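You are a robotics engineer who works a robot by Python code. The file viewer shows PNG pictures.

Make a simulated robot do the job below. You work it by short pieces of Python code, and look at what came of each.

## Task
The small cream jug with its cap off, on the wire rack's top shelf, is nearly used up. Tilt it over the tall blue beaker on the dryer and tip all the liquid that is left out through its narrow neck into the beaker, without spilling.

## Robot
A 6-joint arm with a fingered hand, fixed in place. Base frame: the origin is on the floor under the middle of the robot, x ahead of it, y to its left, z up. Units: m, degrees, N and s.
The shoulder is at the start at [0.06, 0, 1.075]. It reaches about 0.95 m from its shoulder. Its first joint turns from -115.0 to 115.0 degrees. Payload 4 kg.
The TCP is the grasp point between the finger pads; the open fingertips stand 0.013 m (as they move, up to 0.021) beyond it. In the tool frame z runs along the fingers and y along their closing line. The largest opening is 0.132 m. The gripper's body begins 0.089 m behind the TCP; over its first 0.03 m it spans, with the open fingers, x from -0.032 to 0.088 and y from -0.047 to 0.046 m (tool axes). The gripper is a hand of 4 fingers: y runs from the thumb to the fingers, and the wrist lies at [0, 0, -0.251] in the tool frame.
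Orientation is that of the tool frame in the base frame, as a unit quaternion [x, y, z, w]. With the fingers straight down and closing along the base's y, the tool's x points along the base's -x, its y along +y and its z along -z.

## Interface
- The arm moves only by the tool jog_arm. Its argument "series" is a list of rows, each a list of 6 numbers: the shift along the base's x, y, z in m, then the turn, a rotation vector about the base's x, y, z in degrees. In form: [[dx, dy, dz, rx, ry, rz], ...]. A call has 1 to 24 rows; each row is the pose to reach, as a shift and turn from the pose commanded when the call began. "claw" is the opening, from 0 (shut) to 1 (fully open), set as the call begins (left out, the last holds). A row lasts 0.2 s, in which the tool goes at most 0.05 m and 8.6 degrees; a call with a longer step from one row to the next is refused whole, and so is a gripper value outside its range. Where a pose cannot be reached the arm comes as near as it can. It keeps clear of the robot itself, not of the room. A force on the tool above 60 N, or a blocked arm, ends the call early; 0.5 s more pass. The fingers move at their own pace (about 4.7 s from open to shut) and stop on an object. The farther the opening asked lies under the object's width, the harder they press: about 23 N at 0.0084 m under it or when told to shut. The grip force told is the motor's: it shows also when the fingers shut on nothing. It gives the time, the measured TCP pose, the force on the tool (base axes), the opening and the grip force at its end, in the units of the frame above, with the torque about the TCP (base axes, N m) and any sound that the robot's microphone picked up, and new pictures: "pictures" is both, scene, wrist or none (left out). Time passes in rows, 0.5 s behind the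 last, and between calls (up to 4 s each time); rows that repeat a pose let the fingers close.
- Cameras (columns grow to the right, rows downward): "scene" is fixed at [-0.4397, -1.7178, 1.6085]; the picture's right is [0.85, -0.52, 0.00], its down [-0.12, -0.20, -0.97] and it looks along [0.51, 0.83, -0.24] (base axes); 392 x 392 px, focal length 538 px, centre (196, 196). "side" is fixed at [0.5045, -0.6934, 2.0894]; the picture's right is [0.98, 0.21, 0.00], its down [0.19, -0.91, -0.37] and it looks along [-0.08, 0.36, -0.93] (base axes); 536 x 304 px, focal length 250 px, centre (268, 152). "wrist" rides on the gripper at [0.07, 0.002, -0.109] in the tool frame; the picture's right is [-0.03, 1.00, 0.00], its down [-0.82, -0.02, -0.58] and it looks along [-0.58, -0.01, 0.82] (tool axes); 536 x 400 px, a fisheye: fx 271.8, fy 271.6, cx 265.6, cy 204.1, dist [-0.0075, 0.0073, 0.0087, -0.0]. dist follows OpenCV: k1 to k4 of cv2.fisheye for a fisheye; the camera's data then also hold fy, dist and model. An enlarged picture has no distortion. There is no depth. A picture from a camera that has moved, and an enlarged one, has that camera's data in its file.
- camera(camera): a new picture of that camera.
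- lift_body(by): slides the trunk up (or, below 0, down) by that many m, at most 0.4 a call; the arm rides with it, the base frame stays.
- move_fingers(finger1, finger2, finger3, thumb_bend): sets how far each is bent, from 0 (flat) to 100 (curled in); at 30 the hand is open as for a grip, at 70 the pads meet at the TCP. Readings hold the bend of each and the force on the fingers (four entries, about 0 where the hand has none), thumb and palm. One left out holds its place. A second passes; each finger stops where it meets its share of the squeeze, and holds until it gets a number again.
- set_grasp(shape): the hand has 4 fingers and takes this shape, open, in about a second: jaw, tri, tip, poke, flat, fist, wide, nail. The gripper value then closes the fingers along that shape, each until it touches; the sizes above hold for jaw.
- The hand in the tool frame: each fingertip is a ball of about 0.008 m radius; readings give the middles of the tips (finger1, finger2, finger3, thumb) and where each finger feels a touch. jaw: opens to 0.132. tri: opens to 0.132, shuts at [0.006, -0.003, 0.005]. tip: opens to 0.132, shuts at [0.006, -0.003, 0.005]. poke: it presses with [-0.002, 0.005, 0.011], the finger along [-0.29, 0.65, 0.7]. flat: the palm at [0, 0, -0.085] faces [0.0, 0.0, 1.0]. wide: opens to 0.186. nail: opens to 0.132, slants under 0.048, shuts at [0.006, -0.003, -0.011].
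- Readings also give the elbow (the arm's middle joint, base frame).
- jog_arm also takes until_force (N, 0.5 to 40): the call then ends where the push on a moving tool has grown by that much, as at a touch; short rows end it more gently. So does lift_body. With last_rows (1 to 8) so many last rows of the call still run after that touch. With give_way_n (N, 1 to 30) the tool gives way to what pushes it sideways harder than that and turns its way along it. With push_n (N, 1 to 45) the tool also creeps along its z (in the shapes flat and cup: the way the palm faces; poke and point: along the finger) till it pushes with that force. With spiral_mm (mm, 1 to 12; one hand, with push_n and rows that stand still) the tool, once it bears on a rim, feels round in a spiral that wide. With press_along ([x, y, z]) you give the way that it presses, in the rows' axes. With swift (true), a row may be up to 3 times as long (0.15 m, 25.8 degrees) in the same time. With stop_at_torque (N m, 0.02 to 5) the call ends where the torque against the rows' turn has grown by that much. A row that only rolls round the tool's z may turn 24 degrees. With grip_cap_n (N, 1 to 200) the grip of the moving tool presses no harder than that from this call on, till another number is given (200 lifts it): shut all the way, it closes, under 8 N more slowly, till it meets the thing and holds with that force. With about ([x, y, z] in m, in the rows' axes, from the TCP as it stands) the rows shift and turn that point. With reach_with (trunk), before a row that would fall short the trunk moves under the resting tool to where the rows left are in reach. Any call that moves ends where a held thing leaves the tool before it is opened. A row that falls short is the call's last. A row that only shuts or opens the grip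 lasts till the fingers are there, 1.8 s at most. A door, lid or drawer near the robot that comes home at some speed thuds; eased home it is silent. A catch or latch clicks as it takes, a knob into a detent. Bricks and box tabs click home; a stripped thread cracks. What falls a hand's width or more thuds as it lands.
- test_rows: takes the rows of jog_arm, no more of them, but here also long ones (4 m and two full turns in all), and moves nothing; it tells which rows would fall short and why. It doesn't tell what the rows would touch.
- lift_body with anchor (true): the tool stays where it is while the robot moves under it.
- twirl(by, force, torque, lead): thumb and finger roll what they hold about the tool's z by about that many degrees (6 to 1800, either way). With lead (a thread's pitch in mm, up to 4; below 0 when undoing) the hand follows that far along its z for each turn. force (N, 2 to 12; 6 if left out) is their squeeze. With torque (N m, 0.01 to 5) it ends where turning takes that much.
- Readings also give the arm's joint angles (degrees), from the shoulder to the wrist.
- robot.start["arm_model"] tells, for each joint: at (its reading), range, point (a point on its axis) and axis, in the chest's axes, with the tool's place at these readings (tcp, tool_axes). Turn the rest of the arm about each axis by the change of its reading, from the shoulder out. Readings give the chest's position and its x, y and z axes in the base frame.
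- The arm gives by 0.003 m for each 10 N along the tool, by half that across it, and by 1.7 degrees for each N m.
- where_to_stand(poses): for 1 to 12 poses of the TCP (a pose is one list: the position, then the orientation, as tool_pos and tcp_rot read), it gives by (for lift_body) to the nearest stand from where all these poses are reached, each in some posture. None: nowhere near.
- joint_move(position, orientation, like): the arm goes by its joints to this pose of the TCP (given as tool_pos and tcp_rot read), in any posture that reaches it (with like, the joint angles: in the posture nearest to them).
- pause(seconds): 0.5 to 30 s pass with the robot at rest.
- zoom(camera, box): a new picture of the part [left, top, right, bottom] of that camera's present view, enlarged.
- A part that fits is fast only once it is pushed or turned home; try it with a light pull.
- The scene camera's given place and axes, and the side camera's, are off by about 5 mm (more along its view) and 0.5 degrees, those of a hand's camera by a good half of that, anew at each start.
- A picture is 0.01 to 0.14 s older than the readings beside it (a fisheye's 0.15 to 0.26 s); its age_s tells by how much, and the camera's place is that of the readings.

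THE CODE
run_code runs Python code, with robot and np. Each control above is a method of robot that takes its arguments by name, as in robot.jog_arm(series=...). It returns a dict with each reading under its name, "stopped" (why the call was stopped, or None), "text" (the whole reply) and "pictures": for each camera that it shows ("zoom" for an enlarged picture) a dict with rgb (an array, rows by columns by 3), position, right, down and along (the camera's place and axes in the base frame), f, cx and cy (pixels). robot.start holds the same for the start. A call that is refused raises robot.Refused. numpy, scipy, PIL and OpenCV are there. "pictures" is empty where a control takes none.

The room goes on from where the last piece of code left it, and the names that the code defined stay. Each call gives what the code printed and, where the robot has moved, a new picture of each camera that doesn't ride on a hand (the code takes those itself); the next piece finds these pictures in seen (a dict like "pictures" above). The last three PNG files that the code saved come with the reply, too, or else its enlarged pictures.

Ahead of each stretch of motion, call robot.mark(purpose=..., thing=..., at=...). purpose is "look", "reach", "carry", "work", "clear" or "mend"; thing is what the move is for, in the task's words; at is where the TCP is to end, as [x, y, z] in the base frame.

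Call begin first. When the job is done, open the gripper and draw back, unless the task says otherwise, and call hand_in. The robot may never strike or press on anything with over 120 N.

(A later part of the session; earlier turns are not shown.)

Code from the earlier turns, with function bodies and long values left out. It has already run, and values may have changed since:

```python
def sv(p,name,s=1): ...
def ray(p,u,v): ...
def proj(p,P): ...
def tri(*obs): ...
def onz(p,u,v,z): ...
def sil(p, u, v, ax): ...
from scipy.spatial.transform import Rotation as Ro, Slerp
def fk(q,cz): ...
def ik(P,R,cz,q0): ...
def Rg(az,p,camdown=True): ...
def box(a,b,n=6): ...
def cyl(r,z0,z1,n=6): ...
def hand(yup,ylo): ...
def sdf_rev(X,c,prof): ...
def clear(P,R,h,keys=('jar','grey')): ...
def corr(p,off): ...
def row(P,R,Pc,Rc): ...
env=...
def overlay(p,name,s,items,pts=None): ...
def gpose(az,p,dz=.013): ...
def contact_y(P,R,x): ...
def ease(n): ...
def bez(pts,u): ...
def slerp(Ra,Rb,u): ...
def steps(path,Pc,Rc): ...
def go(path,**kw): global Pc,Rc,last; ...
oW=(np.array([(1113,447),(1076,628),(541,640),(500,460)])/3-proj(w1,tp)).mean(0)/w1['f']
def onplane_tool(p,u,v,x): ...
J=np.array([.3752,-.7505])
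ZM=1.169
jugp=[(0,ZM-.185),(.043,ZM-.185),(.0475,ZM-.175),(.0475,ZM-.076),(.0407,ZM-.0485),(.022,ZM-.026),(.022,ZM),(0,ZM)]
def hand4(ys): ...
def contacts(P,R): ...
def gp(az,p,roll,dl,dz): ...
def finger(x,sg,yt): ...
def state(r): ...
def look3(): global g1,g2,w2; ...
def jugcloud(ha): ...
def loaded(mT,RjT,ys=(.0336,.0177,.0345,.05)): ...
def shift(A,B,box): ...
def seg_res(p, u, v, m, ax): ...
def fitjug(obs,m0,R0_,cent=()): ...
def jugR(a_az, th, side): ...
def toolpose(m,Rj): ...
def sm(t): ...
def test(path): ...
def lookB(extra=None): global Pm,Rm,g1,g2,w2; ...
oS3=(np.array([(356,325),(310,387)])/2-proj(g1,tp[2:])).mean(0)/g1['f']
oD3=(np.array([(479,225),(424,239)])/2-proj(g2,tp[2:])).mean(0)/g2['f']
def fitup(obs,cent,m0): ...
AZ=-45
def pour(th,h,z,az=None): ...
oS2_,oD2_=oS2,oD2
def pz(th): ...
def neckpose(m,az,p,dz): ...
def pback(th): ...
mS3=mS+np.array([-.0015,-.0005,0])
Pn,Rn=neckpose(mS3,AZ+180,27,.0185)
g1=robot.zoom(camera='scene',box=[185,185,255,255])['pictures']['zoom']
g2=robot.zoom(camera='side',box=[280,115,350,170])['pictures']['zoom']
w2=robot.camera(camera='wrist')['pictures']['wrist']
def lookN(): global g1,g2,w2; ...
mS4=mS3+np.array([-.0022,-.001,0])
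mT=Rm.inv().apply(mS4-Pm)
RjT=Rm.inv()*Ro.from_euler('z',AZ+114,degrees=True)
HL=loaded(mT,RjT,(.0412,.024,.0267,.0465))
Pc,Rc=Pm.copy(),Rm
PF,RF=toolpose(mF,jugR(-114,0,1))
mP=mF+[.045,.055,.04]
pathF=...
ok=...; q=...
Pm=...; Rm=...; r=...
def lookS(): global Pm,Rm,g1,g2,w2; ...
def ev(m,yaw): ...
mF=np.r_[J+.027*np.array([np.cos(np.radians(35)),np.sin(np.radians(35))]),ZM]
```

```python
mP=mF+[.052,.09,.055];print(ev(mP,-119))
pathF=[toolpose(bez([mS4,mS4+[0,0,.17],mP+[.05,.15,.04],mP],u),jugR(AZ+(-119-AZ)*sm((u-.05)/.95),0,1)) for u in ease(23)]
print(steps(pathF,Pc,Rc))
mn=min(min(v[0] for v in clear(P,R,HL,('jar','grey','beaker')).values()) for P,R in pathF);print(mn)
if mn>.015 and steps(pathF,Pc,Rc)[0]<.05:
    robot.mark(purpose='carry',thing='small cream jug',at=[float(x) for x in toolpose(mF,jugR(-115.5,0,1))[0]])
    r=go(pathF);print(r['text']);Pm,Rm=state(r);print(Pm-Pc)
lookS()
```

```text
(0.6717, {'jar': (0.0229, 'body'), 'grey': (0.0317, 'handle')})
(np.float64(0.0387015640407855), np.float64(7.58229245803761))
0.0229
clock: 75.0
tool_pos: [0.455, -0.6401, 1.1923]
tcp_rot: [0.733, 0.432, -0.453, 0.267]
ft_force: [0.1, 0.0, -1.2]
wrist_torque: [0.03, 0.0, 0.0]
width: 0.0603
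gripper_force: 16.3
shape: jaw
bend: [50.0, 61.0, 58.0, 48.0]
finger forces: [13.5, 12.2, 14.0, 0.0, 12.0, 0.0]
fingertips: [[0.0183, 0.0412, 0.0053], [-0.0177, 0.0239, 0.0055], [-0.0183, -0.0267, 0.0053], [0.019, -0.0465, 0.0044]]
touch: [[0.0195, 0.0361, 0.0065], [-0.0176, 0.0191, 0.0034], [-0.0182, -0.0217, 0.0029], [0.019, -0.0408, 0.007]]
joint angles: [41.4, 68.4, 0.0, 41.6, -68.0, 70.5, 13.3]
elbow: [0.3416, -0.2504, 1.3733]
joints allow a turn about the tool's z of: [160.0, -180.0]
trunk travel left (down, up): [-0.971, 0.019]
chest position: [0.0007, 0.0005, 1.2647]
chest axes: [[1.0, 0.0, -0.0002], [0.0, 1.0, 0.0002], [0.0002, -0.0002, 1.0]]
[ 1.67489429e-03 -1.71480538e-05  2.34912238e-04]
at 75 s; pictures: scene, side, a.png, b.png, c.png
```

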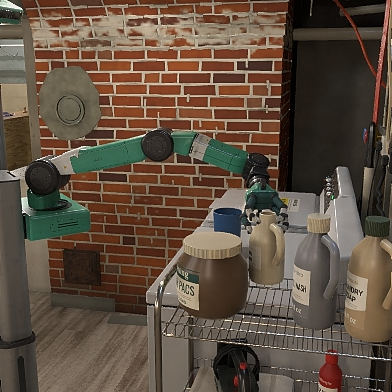

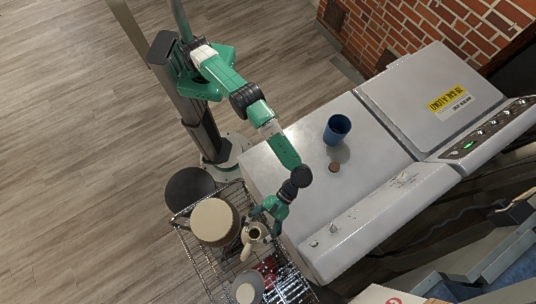

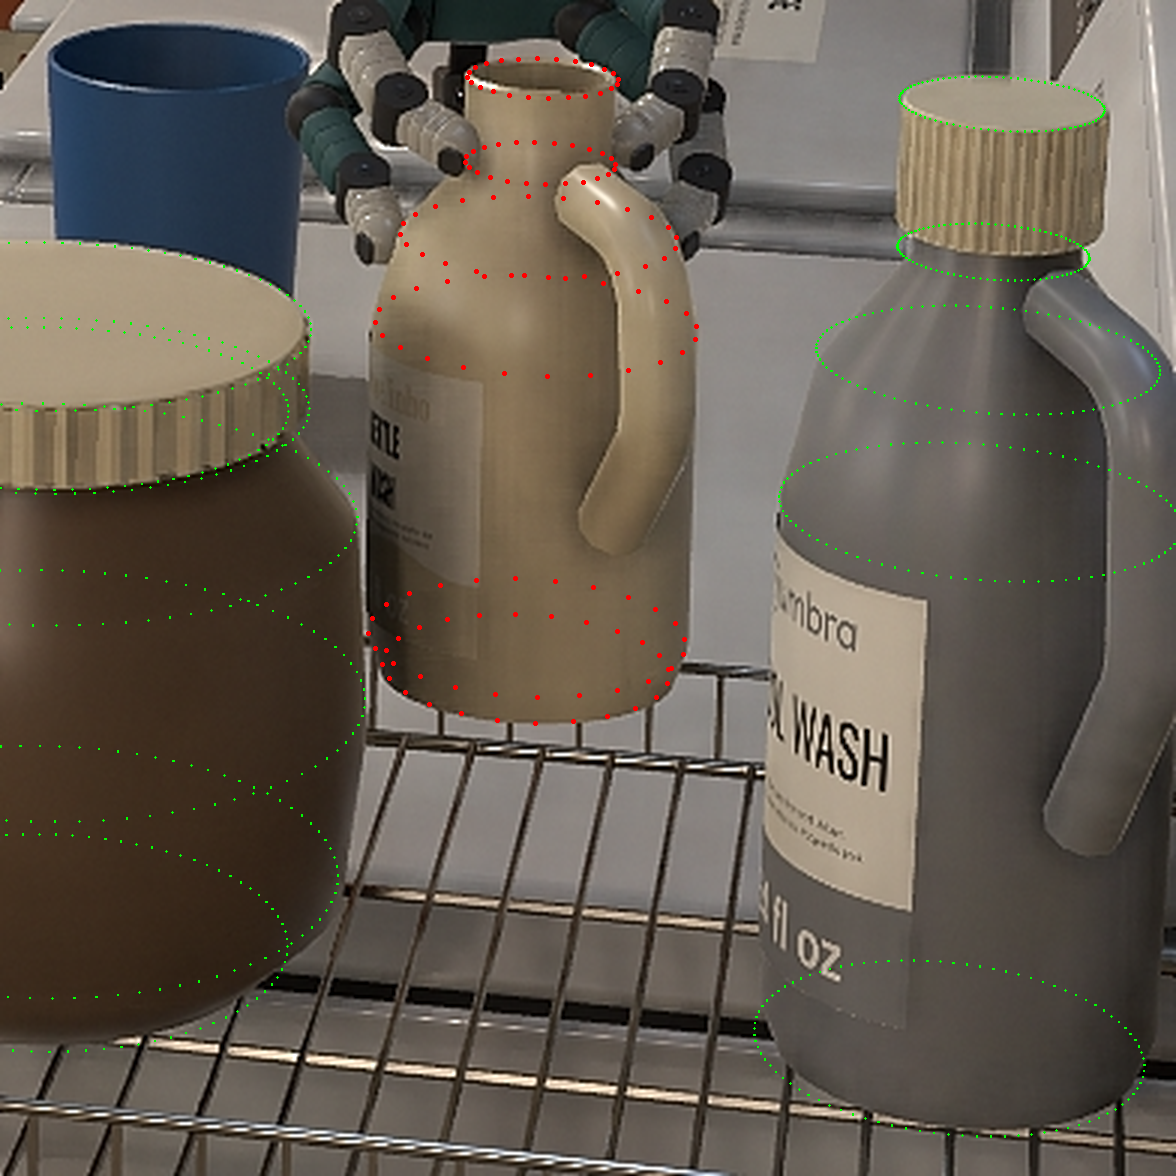

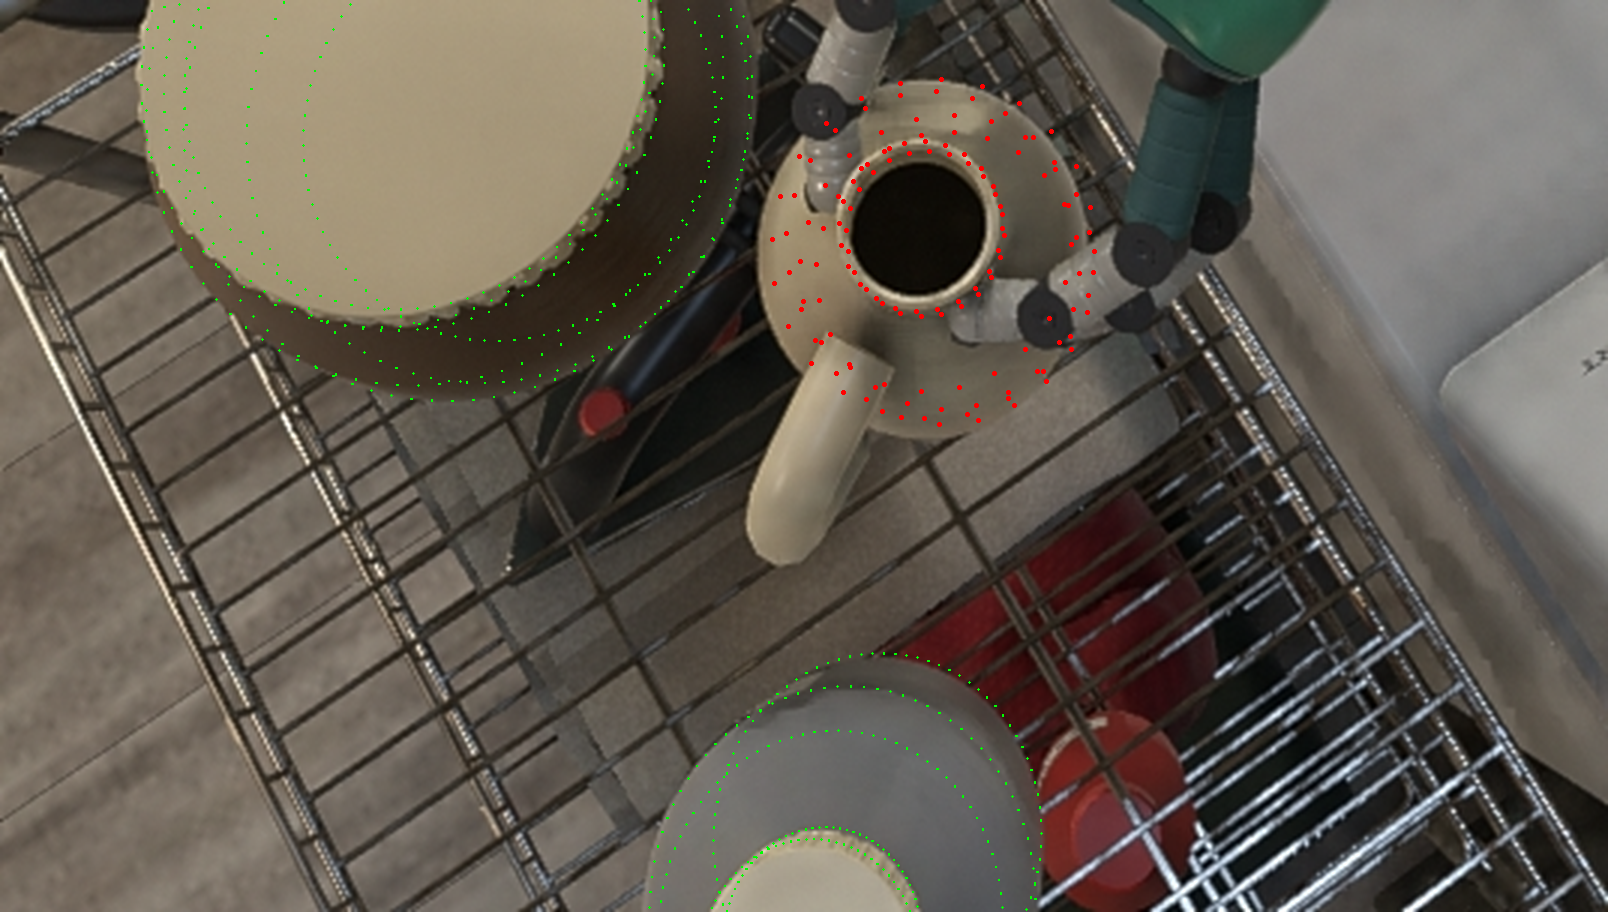

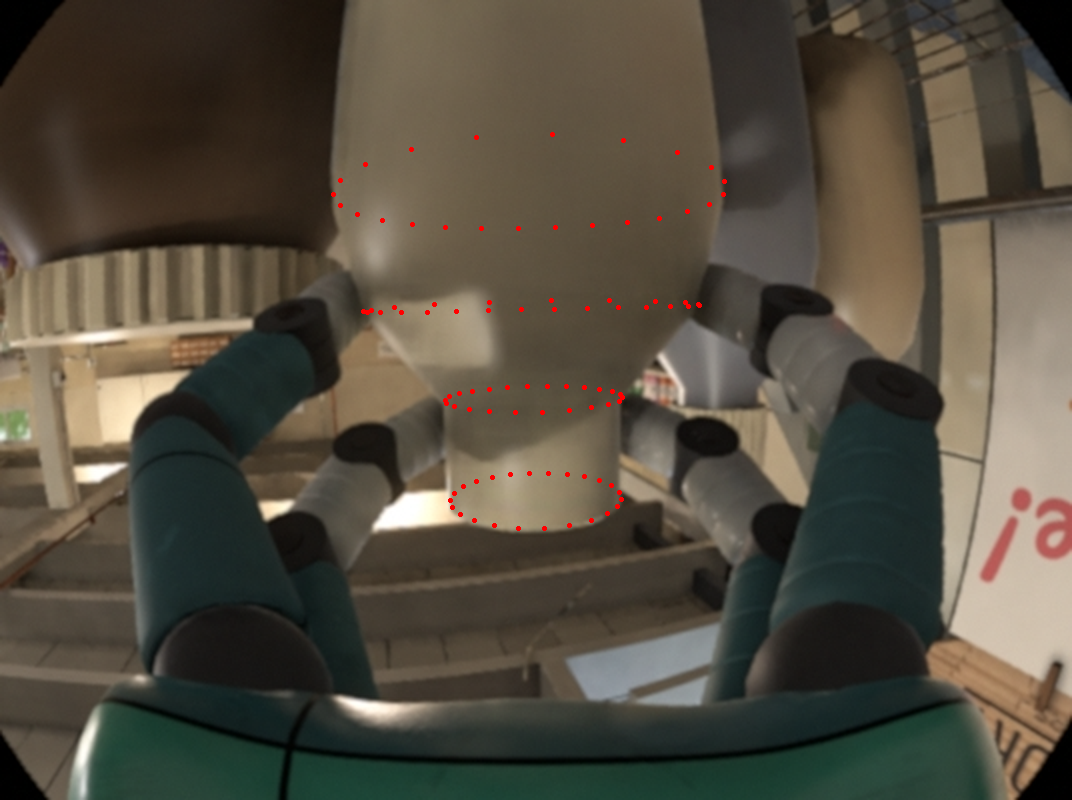

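```python
mF1=mF+[0,0,.005]
pathG=[toolpose(bez([mP,mF+[.022,.052,.045],mF+[.012,.013,.022],mF1],u),jugR(-119+3.5*u*u,0,1)) for u in ease(12)]
print([tuple(v[0] for v in clear(P,R,HL).values()) for P,R in pathG])
PF,RF=toolpose(mF,jugR(-115.5,0,1))
test(pathG+[(PF-[0,0,.006],RF)])
robot.mark(purpose='carry',thing='small cream jug',at=[float(x) for x in PF])
r=go(pathG);print(r['text'][:260])
if not r['stopped']:
    Pa=Pc.copy()
    r=go([(Pa-[0,0,.002*i],RF) for i in range(1,7)],until_force=3);print(r['text'])
lookS();print(Pm+Rm.apply(mT),mF)
```

```text
[(0.0214, 0.0302), (0.0179, 0.0262), (0.0135, 0.0208), (0.0098, 0.0152), (0.0078, 0.0112), (0.0082, 0.0093), (0.0093, 0.0093), (0.0104, 0.0107), (0.0073, 0.0086), (0.005, 0.0065), (0.0035, 0.0057), (0.0029, 0.0055)]
every row is in reach
fingertips at the last pose, as now bent (base frame): [[0.441, -0.745, 1.113], [0.419, -0.752, 1.145], [0.373, -0.73, 1.145], [0.363, -0.707, 1.112]]
clock: 78.7
tool_pos: [0.4019, -0.7302, 1.1412]
tcp_rot: [0.719, 0.454, -0.445, 0.279]
ft_force: [-0.2, 0.0, -1.5]
wrist_torque: [0.02, -0.02, -0.02]
width: 0.0599
gripper_force: 16.0
shape: jaw
bend: [50.0, 61.0, 58.0, 48.0]
finger forces: [13.6, 11.7, 13.5, 
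STOPPED stopped in row 5: the force on the tool changed by as much as was asked; the commanded pose now lies on the row's line, as far along as the tool got
clock: 80.4
tool_pos: [0.4023, -0.7306, 1.1351]
tcp_rot: [0.719, 0.454, -0.446, 0.279]
ft_force: [0.2, -0.5, 0.4]
wrist_torque: [0.04, -0.03, 0.01]
width: 0.0599
gripper_force: 16.1
shape: jaw
bend: [50.0, 61.0, 58.0, 48.0]
finger forces: [13.8, 11.5, 13.4, 0.0, 12.0, 0.0]
fingertips: [[0.0183, 0.0412, 0.0053], [-0.0177, 0.0239, 0.0055], [-0.0183, -0.0267, 0.0053], [0.019, -0.0465, 0.0044]]
touch: [[0.0187, 0.0371, 0.0063], [-0.018, 0.0199, 0.003], [-0.0175, -0.0225, 0.0033], [0.0194, -0.041, 0.0073]]
joint angles: [50.3, 78.1, 0.0, 29.9, -69.1, 60.3, 6.4]
elbow: [0.3076, -0.2965, 1.3063]
joints allow a turn about the tool's z of: [160.0, -180.0]
trunk travel left (down, up): [-0.971, 0.019]
chest position: [0.0004, 0.0008, 1.2647]
chest axes: [[1.0, 0.0, 0.0001], [0.0, 1.0, -0.0001], [-0.0001, 0.0001, 1.0]]
stopped in row 5: the force on the tool changed by as much as was asked; the commanded pose now lies on the row's line, as far along as the tool got
[ 0.39865799 -0.73565223  1.16705973] [ 0.39731711 -0.73501344  1.169     ]
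at 81 s; pictures: scene, side, a.png, b.png, c.png
```

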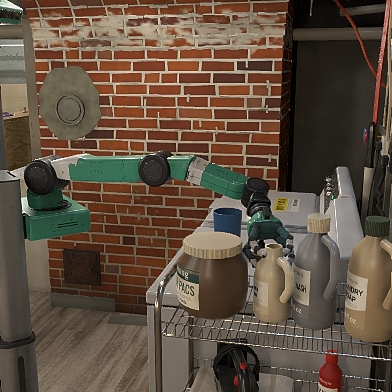

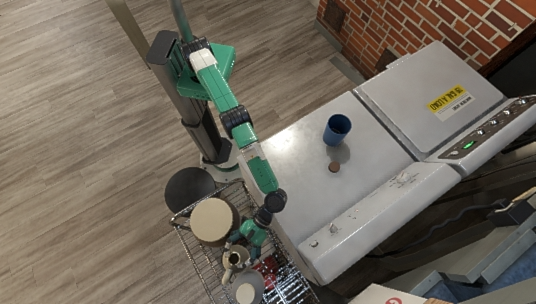

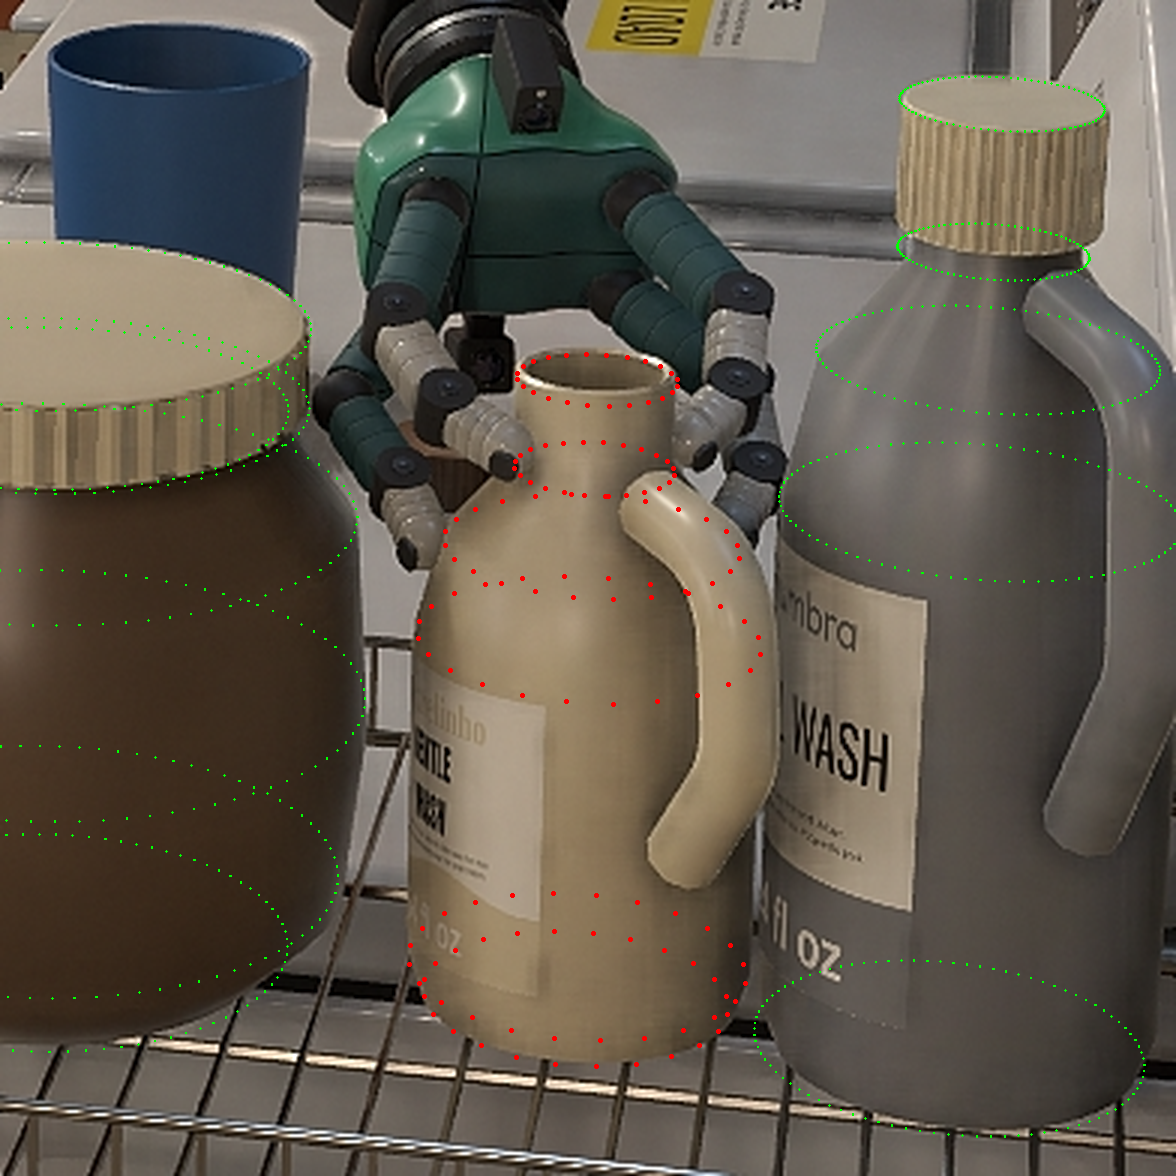

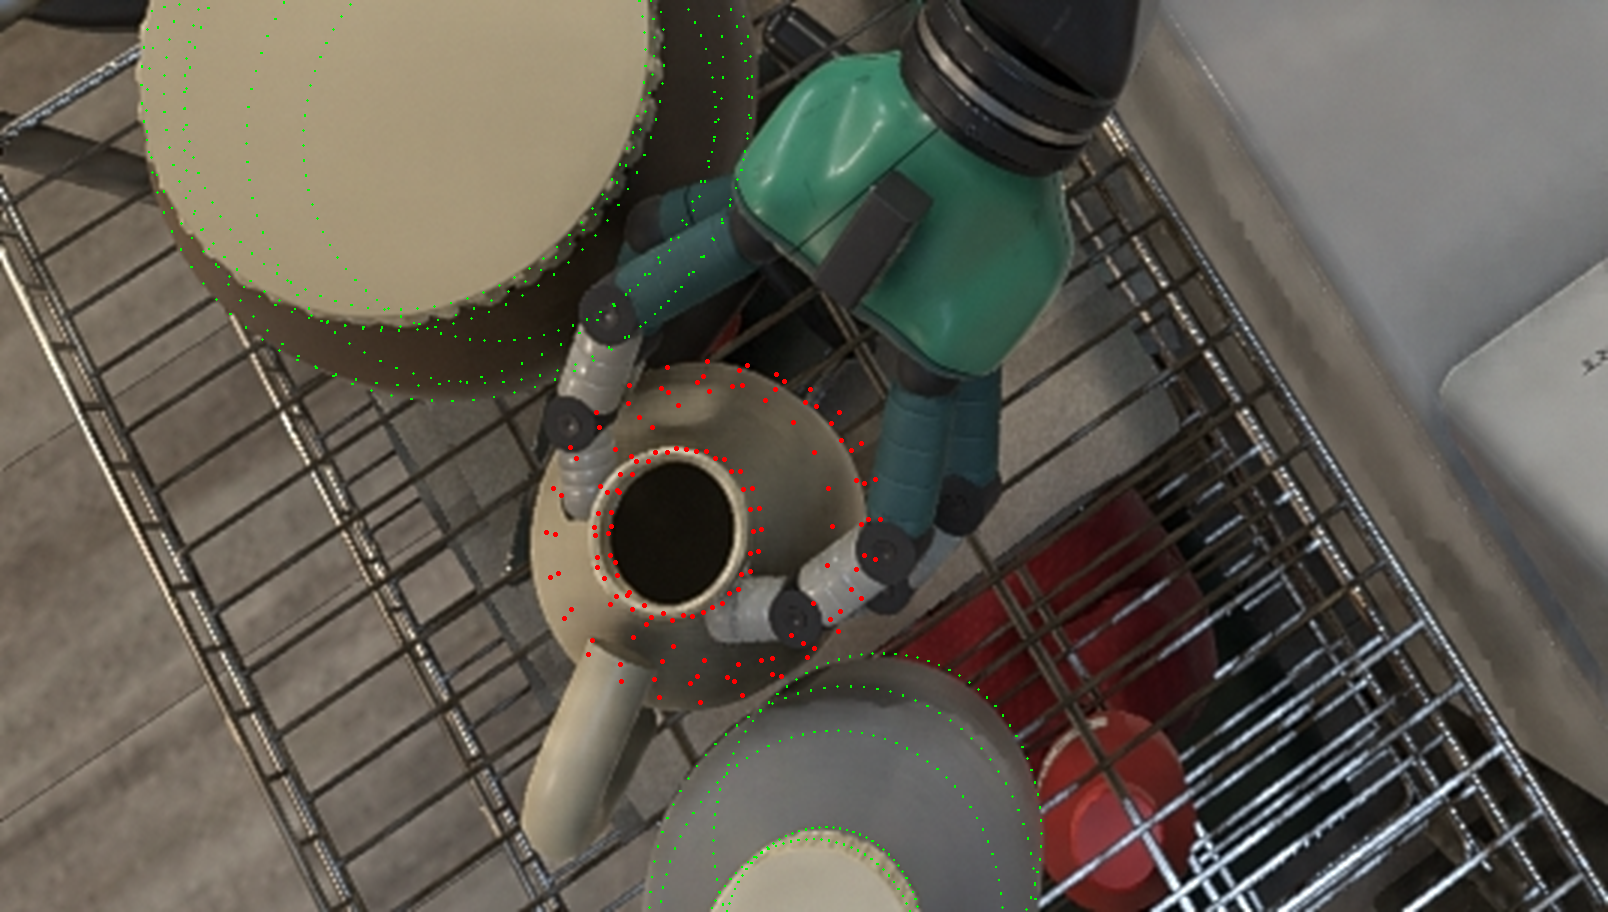

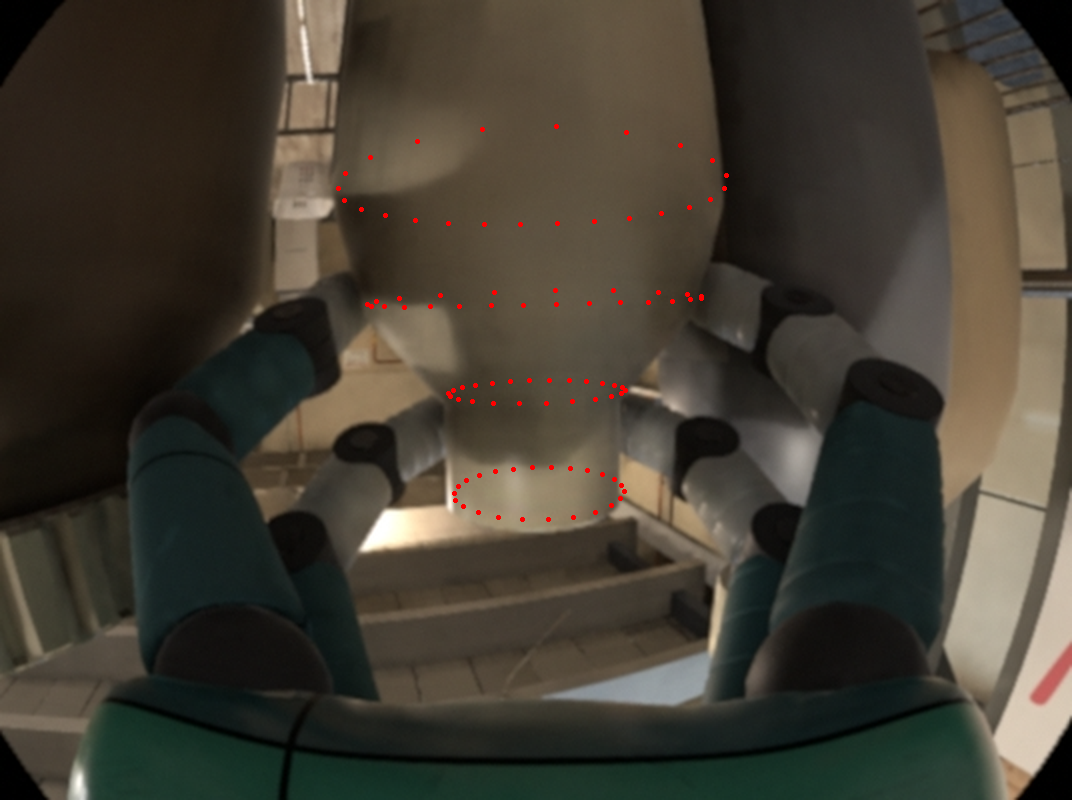

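```python
mN=Pm+Rm.apply(mT);env['jugF']=(mN[:2],jugp)
for ys in ([.052]*4,[.051,.038,.04,.055]):
    H=hand4(ys);print(ys,clear(Pm,Rm,H,('jar','grey','jugF')))
    for aa,pp in [(55,40),(50,40),(55,55),(45,50)]:
        d=-Rg(aa,pp).apply([0,0,1])
        print('  ',aa,pp,[tuple(v[0] for v in clear(Pm+d*s_,Rm,H,('jar','grey','jugF')).values()) for s_ in (.005,.01,.02,.03,.05,.08)])
```

```text
[0.052, 0.052, 0.052, 0.052] {'jar': (0.0015, 'th'), 'grey': (-0.0034, 'f2'), 'jugF': (0.002, 'th')}
   55 40 [(0.0036, -0.0006, 0.003), (0.0056, 0.0023, 0.0043), (0.0082, 0.0085, 0.0086), (0.01, 0.0151, 0.0148), (0.0172, 0.0294, 0.0268), (0.0253, 0.0525, 0.0476)]
   50 40 [(0.0039, -0.0009, 0.0027), (0.0062, 0.0018, 0.0036), (0.0094, 0.0075, 0.0076), (0.012, 0.0138, 0.0134), (0.0197, 0.0275, 0.024), (0.0302, 0.0501, 0.0444)]
   55 55 [(0.004, -0.001, 0.0031), (0.0052, 0.0014, 0.0045), (0.0072, 0.0065, 0.01), (0.0095, 0.0119, 0.0165), (0.0142, 0.0234, 0.028), (0.0225, 0.0459, 0.0419)]
   45 50 [(0.0043, -0.0013, 0.0025), (0.0064, 0.0008, 0.0034), (0.0097, 0.0055, 0.0079), (0.0133, 0.0107, 0.0135), (0.0204, 0.0221, 0.0229), (0.0311, 0.0436, 0.0383)]
[0.051, 0.038, 0.04, 0.055] {'jar': (0.0004, 'th'), 'grey': (0.0074, 'f2'), 'jugF': (0.0029, 'f1')}
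   55 40 [(0.0023, 0.0097, 0.0051), (0.0039, 0.0122, 0.007), (0.007, 0.0175, 0.0074), (0.0102, 0.0233, 0.0087), (0.0158, 0.0361, 0.0183), (0.0223, 0.0575, 0.0424)]
   50 40 [(0.0026, 0.0094, 0.0054), (0.0044, 0.0116, 0.0064), (0.0081, 0.0164, 0.006), (0.0119, 0.0217, 0.0067), (0.019, 0.0338, 0.0159), (0.0272, 0.0545, 0.0399)]
   55 55 [(0.0027, 0.0094, 0.0049), (0.0049, 0.0115, 0.0071), (0.0069, 0.016, 0.0073), (0.0089, 0.0207, 0.0083), (0.0128, 0.031, 0.0201), (0.0197, 0.0511, 0.0438)]
   45 50 [(0.0031, 0.009, 0.0054), (0.0055, 0.0108, 0.0061), (0.0094, 0.0146, 0.005), (0.0126, 0.0189, 0.0049), (0.0191, 0.0287, 0.0157), (0.0281, 0.0478, 0.0398)]
at 81 s; pictures: none, as the robot has not moved
```

```python
Pa,Ra=Pc.copy(),Rc;d=-Rg(53,42).apply([0,0,1]);P1=Pa+.08*d;P2=P1+[.02,.09,.07]
robot.mark(purpose='clear',thing='small cream jug',at=[float(x) for x in P2])
r=robot.move_fingers(finger1=44,finger2=52,finger3=50.5,thumb_bend=43);print(r['text'])
if max(r['finger forces'])<.8:
    r=go([(Pa+.08*d*u,Ra) for u in (.04,.14,.3,.52,.77,1)]);print(r['text'][:300])
    if not r['stopped']:
        r=go([(bez([P1,P1+.04*d,P2],u),Ra) for u in (.12,.32,.54,.74,.89,.97,1)],claw=1.0);print(r['text'])
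g1=robot.zoom(camera='scene',box=[160,200,392,392])['pictures']['zoom']
g2=robot.zoom(camera='side',box=[170,190,290,304])['pictures']['zoom']
g3=robot.zoom(camera='side',box=[270,90,410,200])['pictures']['zoom']
sv(g1,'a.png',3);overlay(corr(g2,oD2_),'b.png',3,[env['jar'],env['grey'],env['jug']]);sv(g3,'c.png',3)
```

```text
clock: 81.8
tool_pos: [0.4024, -0.7307, 1.135]
tcp_rot: [0.718, 0.455, -0.445, 0.28]
ft_force: [-0.1, -0.2, -0.3]
mean force: [0.0, -0.3, 0.07]
wrist_torque: [0.04, -0.02, -0.01]
width: 0.0887
gripper_force: 0.0
shape: fingers
bend: [44.0, 52.0, 50.0, 45.0]
finger forces: [0.1, 0.1, 0.1, 0.0, 0.0, 0.0]
fingertips: [[0.0183, 0.0517, 0.0048], [-0.0185, 0.0365, 0.0046], [-0.0179, -0.0408, 0.0059], [0.0185, -0.0515, 0.0052]]
joint angles: [50.2, 78.2, 0.0, 29.9, -69.3, 60.4, 6.5]
elbow: [0.3076, -0.2965, 1.3063]
trunk travel left (down, up): [-0.971, 0.019]
chest position: [0.0005, 0.0007, 1.2647]
chest axes: [[1.0, 0.0, 0.0], [0.0, 1.0, 0.0], [0.0, 0.0, 1.0]]
clock: 83.5
tool_pos: [0.4389, -0.6815, 1.1919]
tcp_rot: [0.718, 0.455, -0.445, 0.28]
ft_force: [1.2, -0.8, -0.7]
wrist_torque: [-0.04, -0.01, -0.04]
width: 0.0889
gripper_force: 0.0
shape: fingers
bend: [44.0, 52.0, 50.0, 44.0]
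finger forces: [0.0, 0.1, 0.0, 0.0, 0.1, 0.0]
fingertips: [[0.0183, 0.0
clock: 85.3
tool_pos: [0.4572, -0.5912, 1.2595]
tcp_rot: [0.718, 0.455, -0.445, 0.281]
ft_force: [0.4, -0.6, 0.8]
wrist_torque: [0.02, 0.02, 0.0]
width: 0.1314
gripper_force: 0.1
shape: jaw
bend: [30.0, 30.0, 30.0, 30.0]
finger forces: [0.0, 0.1, 0.0, 0.0, 0.1, 0.0]
fingertips: [[0.0176, 0.0744, 0.0045], [-0.0183, 0.0736, 0.005], [-0.0182, -0.0739, 0.004], [0.0194, -0.0743, 0.006]]
joint angles: [38.2, 54.7, 0.0, 58.9, -69.3, 68.9, 16.6]
elbow: [0.3262, -0.2077, 1.4621]
joints allow a turn about the tool's z of: [150.0, -180.0]
trunk travel left (down, up): [-0.971, 0.019]
chest position: [0.0006, 0.0007, 1.2647]
chest axes: [[1.0, 0.0, -0.0001], [0.0, 1.0, 0.0], [0.0001, 0.0, 1.0]]
at 85 s; pictures: scene, side, a.png, b.png, c.png
```

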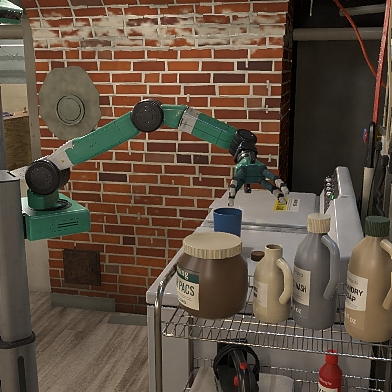

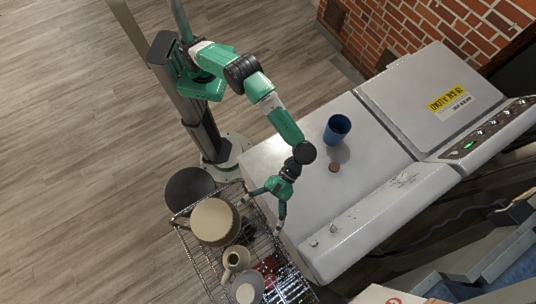

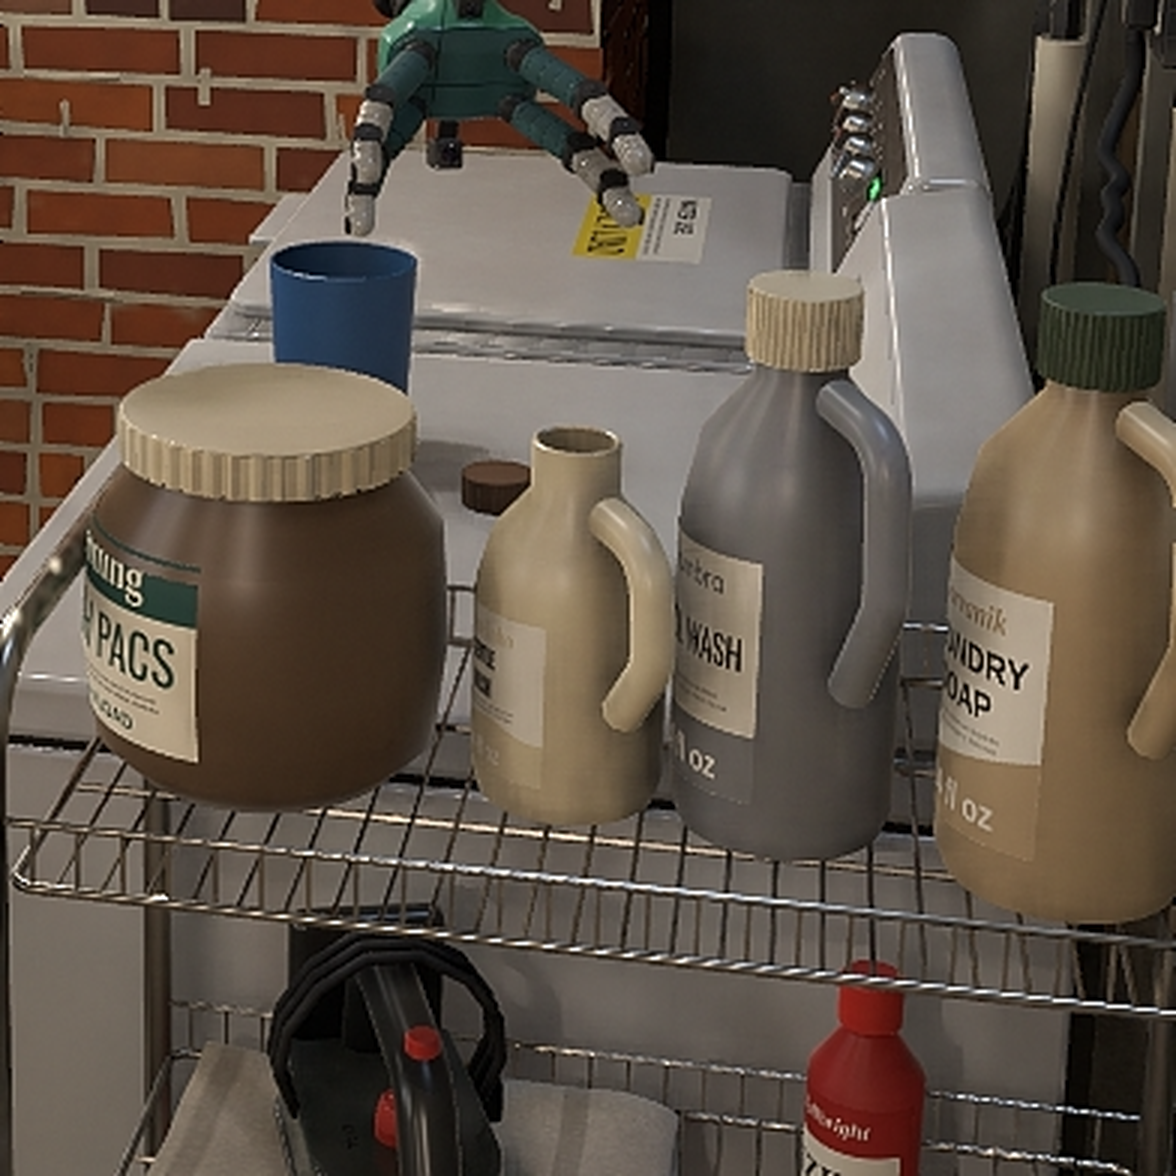

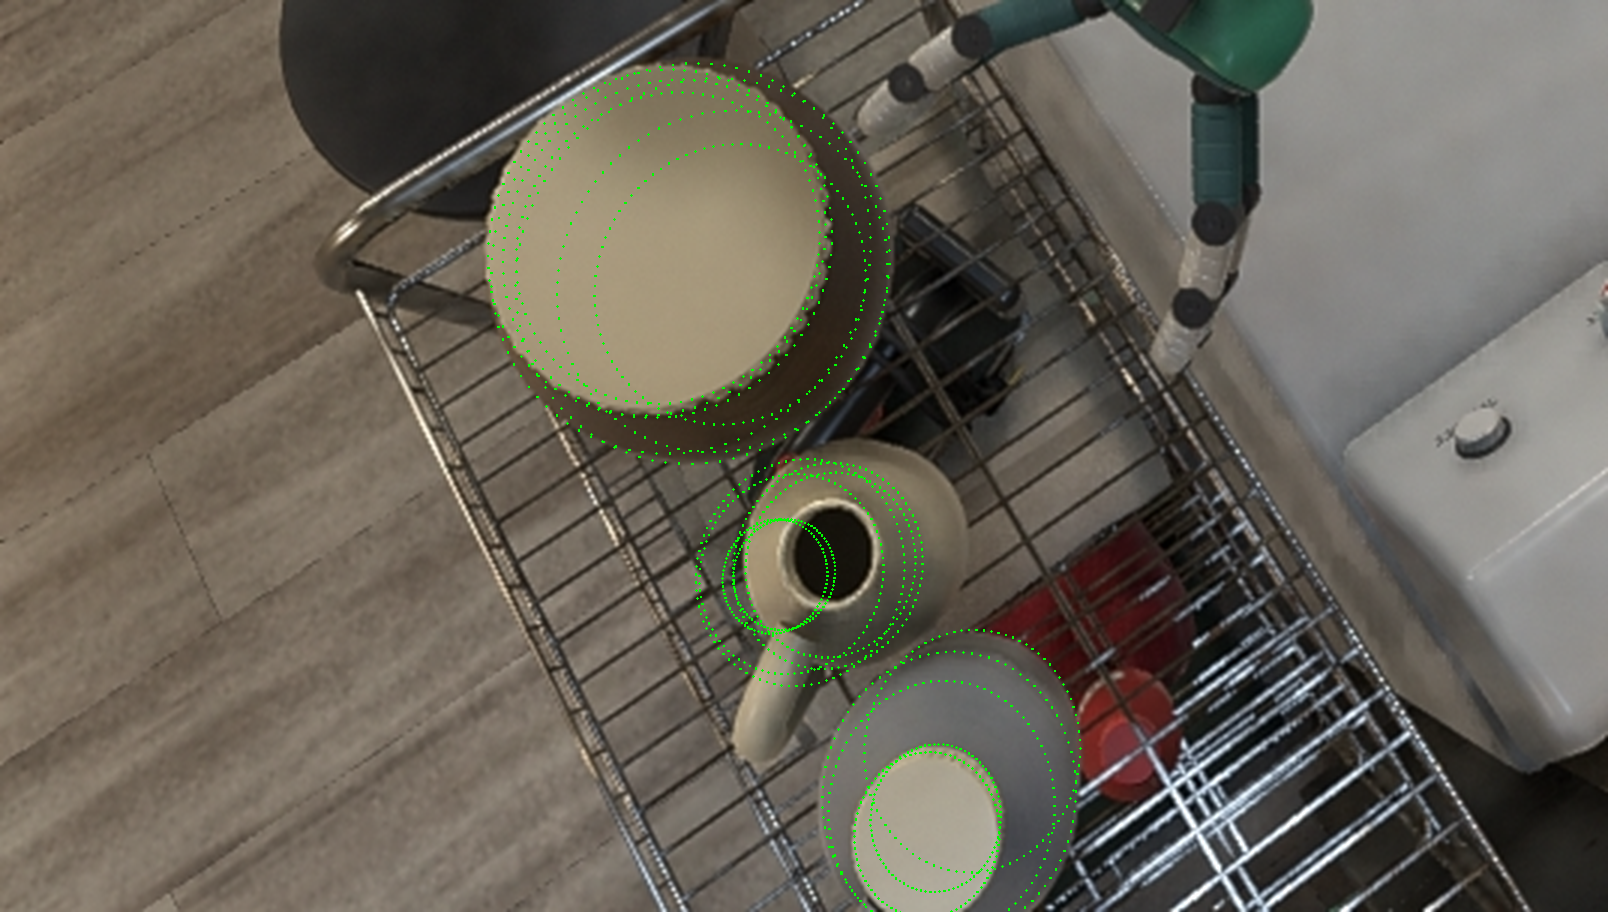

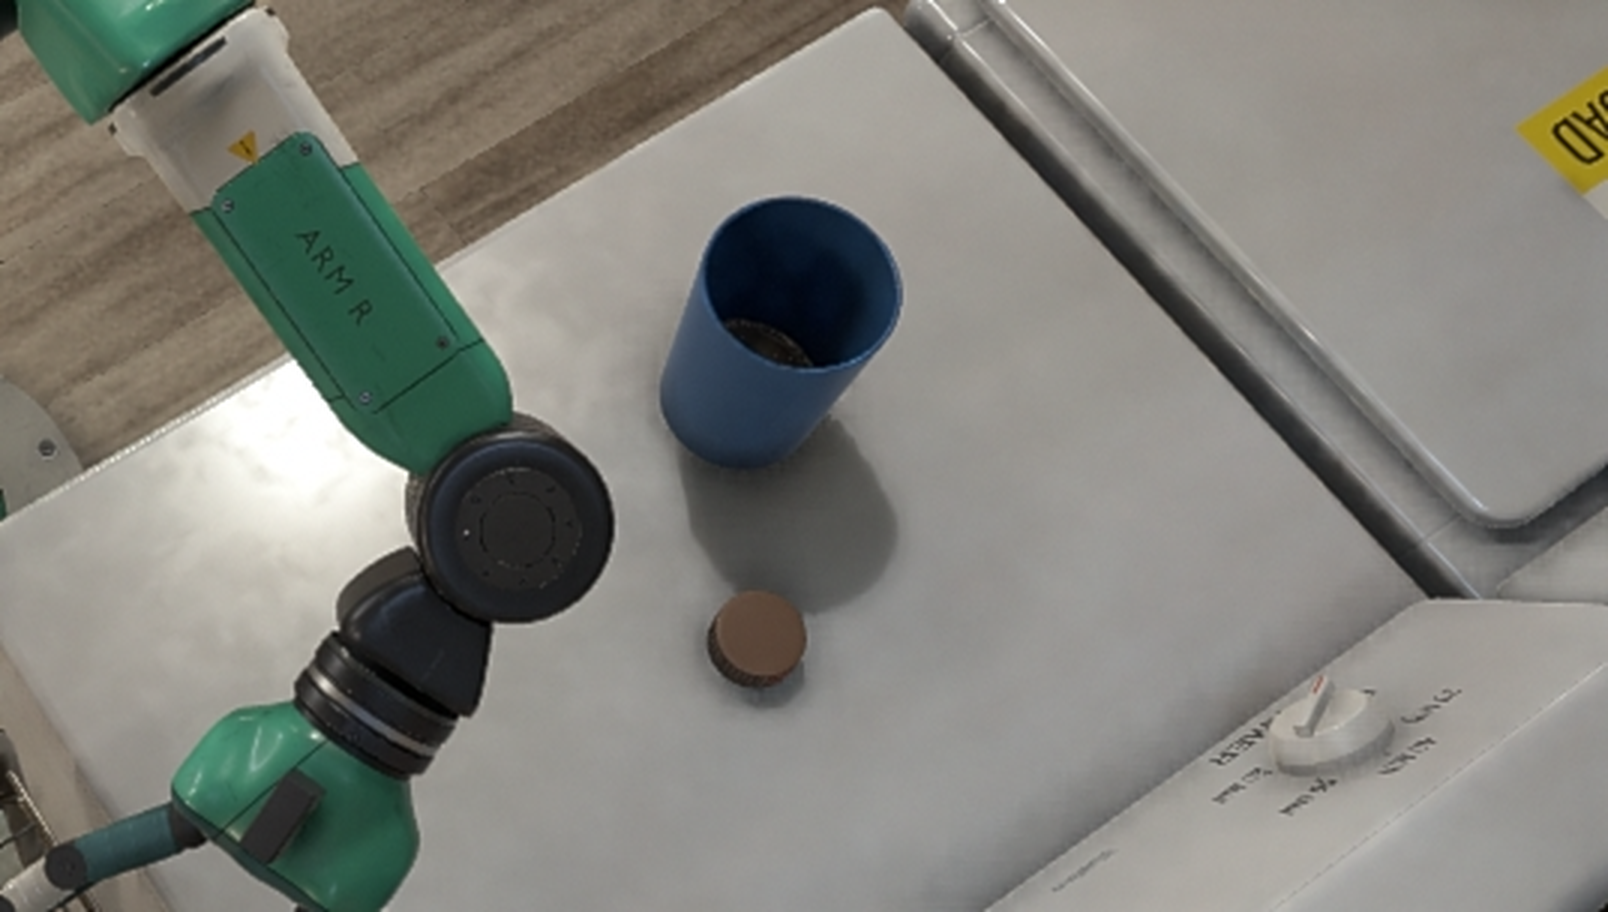

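Request:
hand_in()

```text
Handed in.
```

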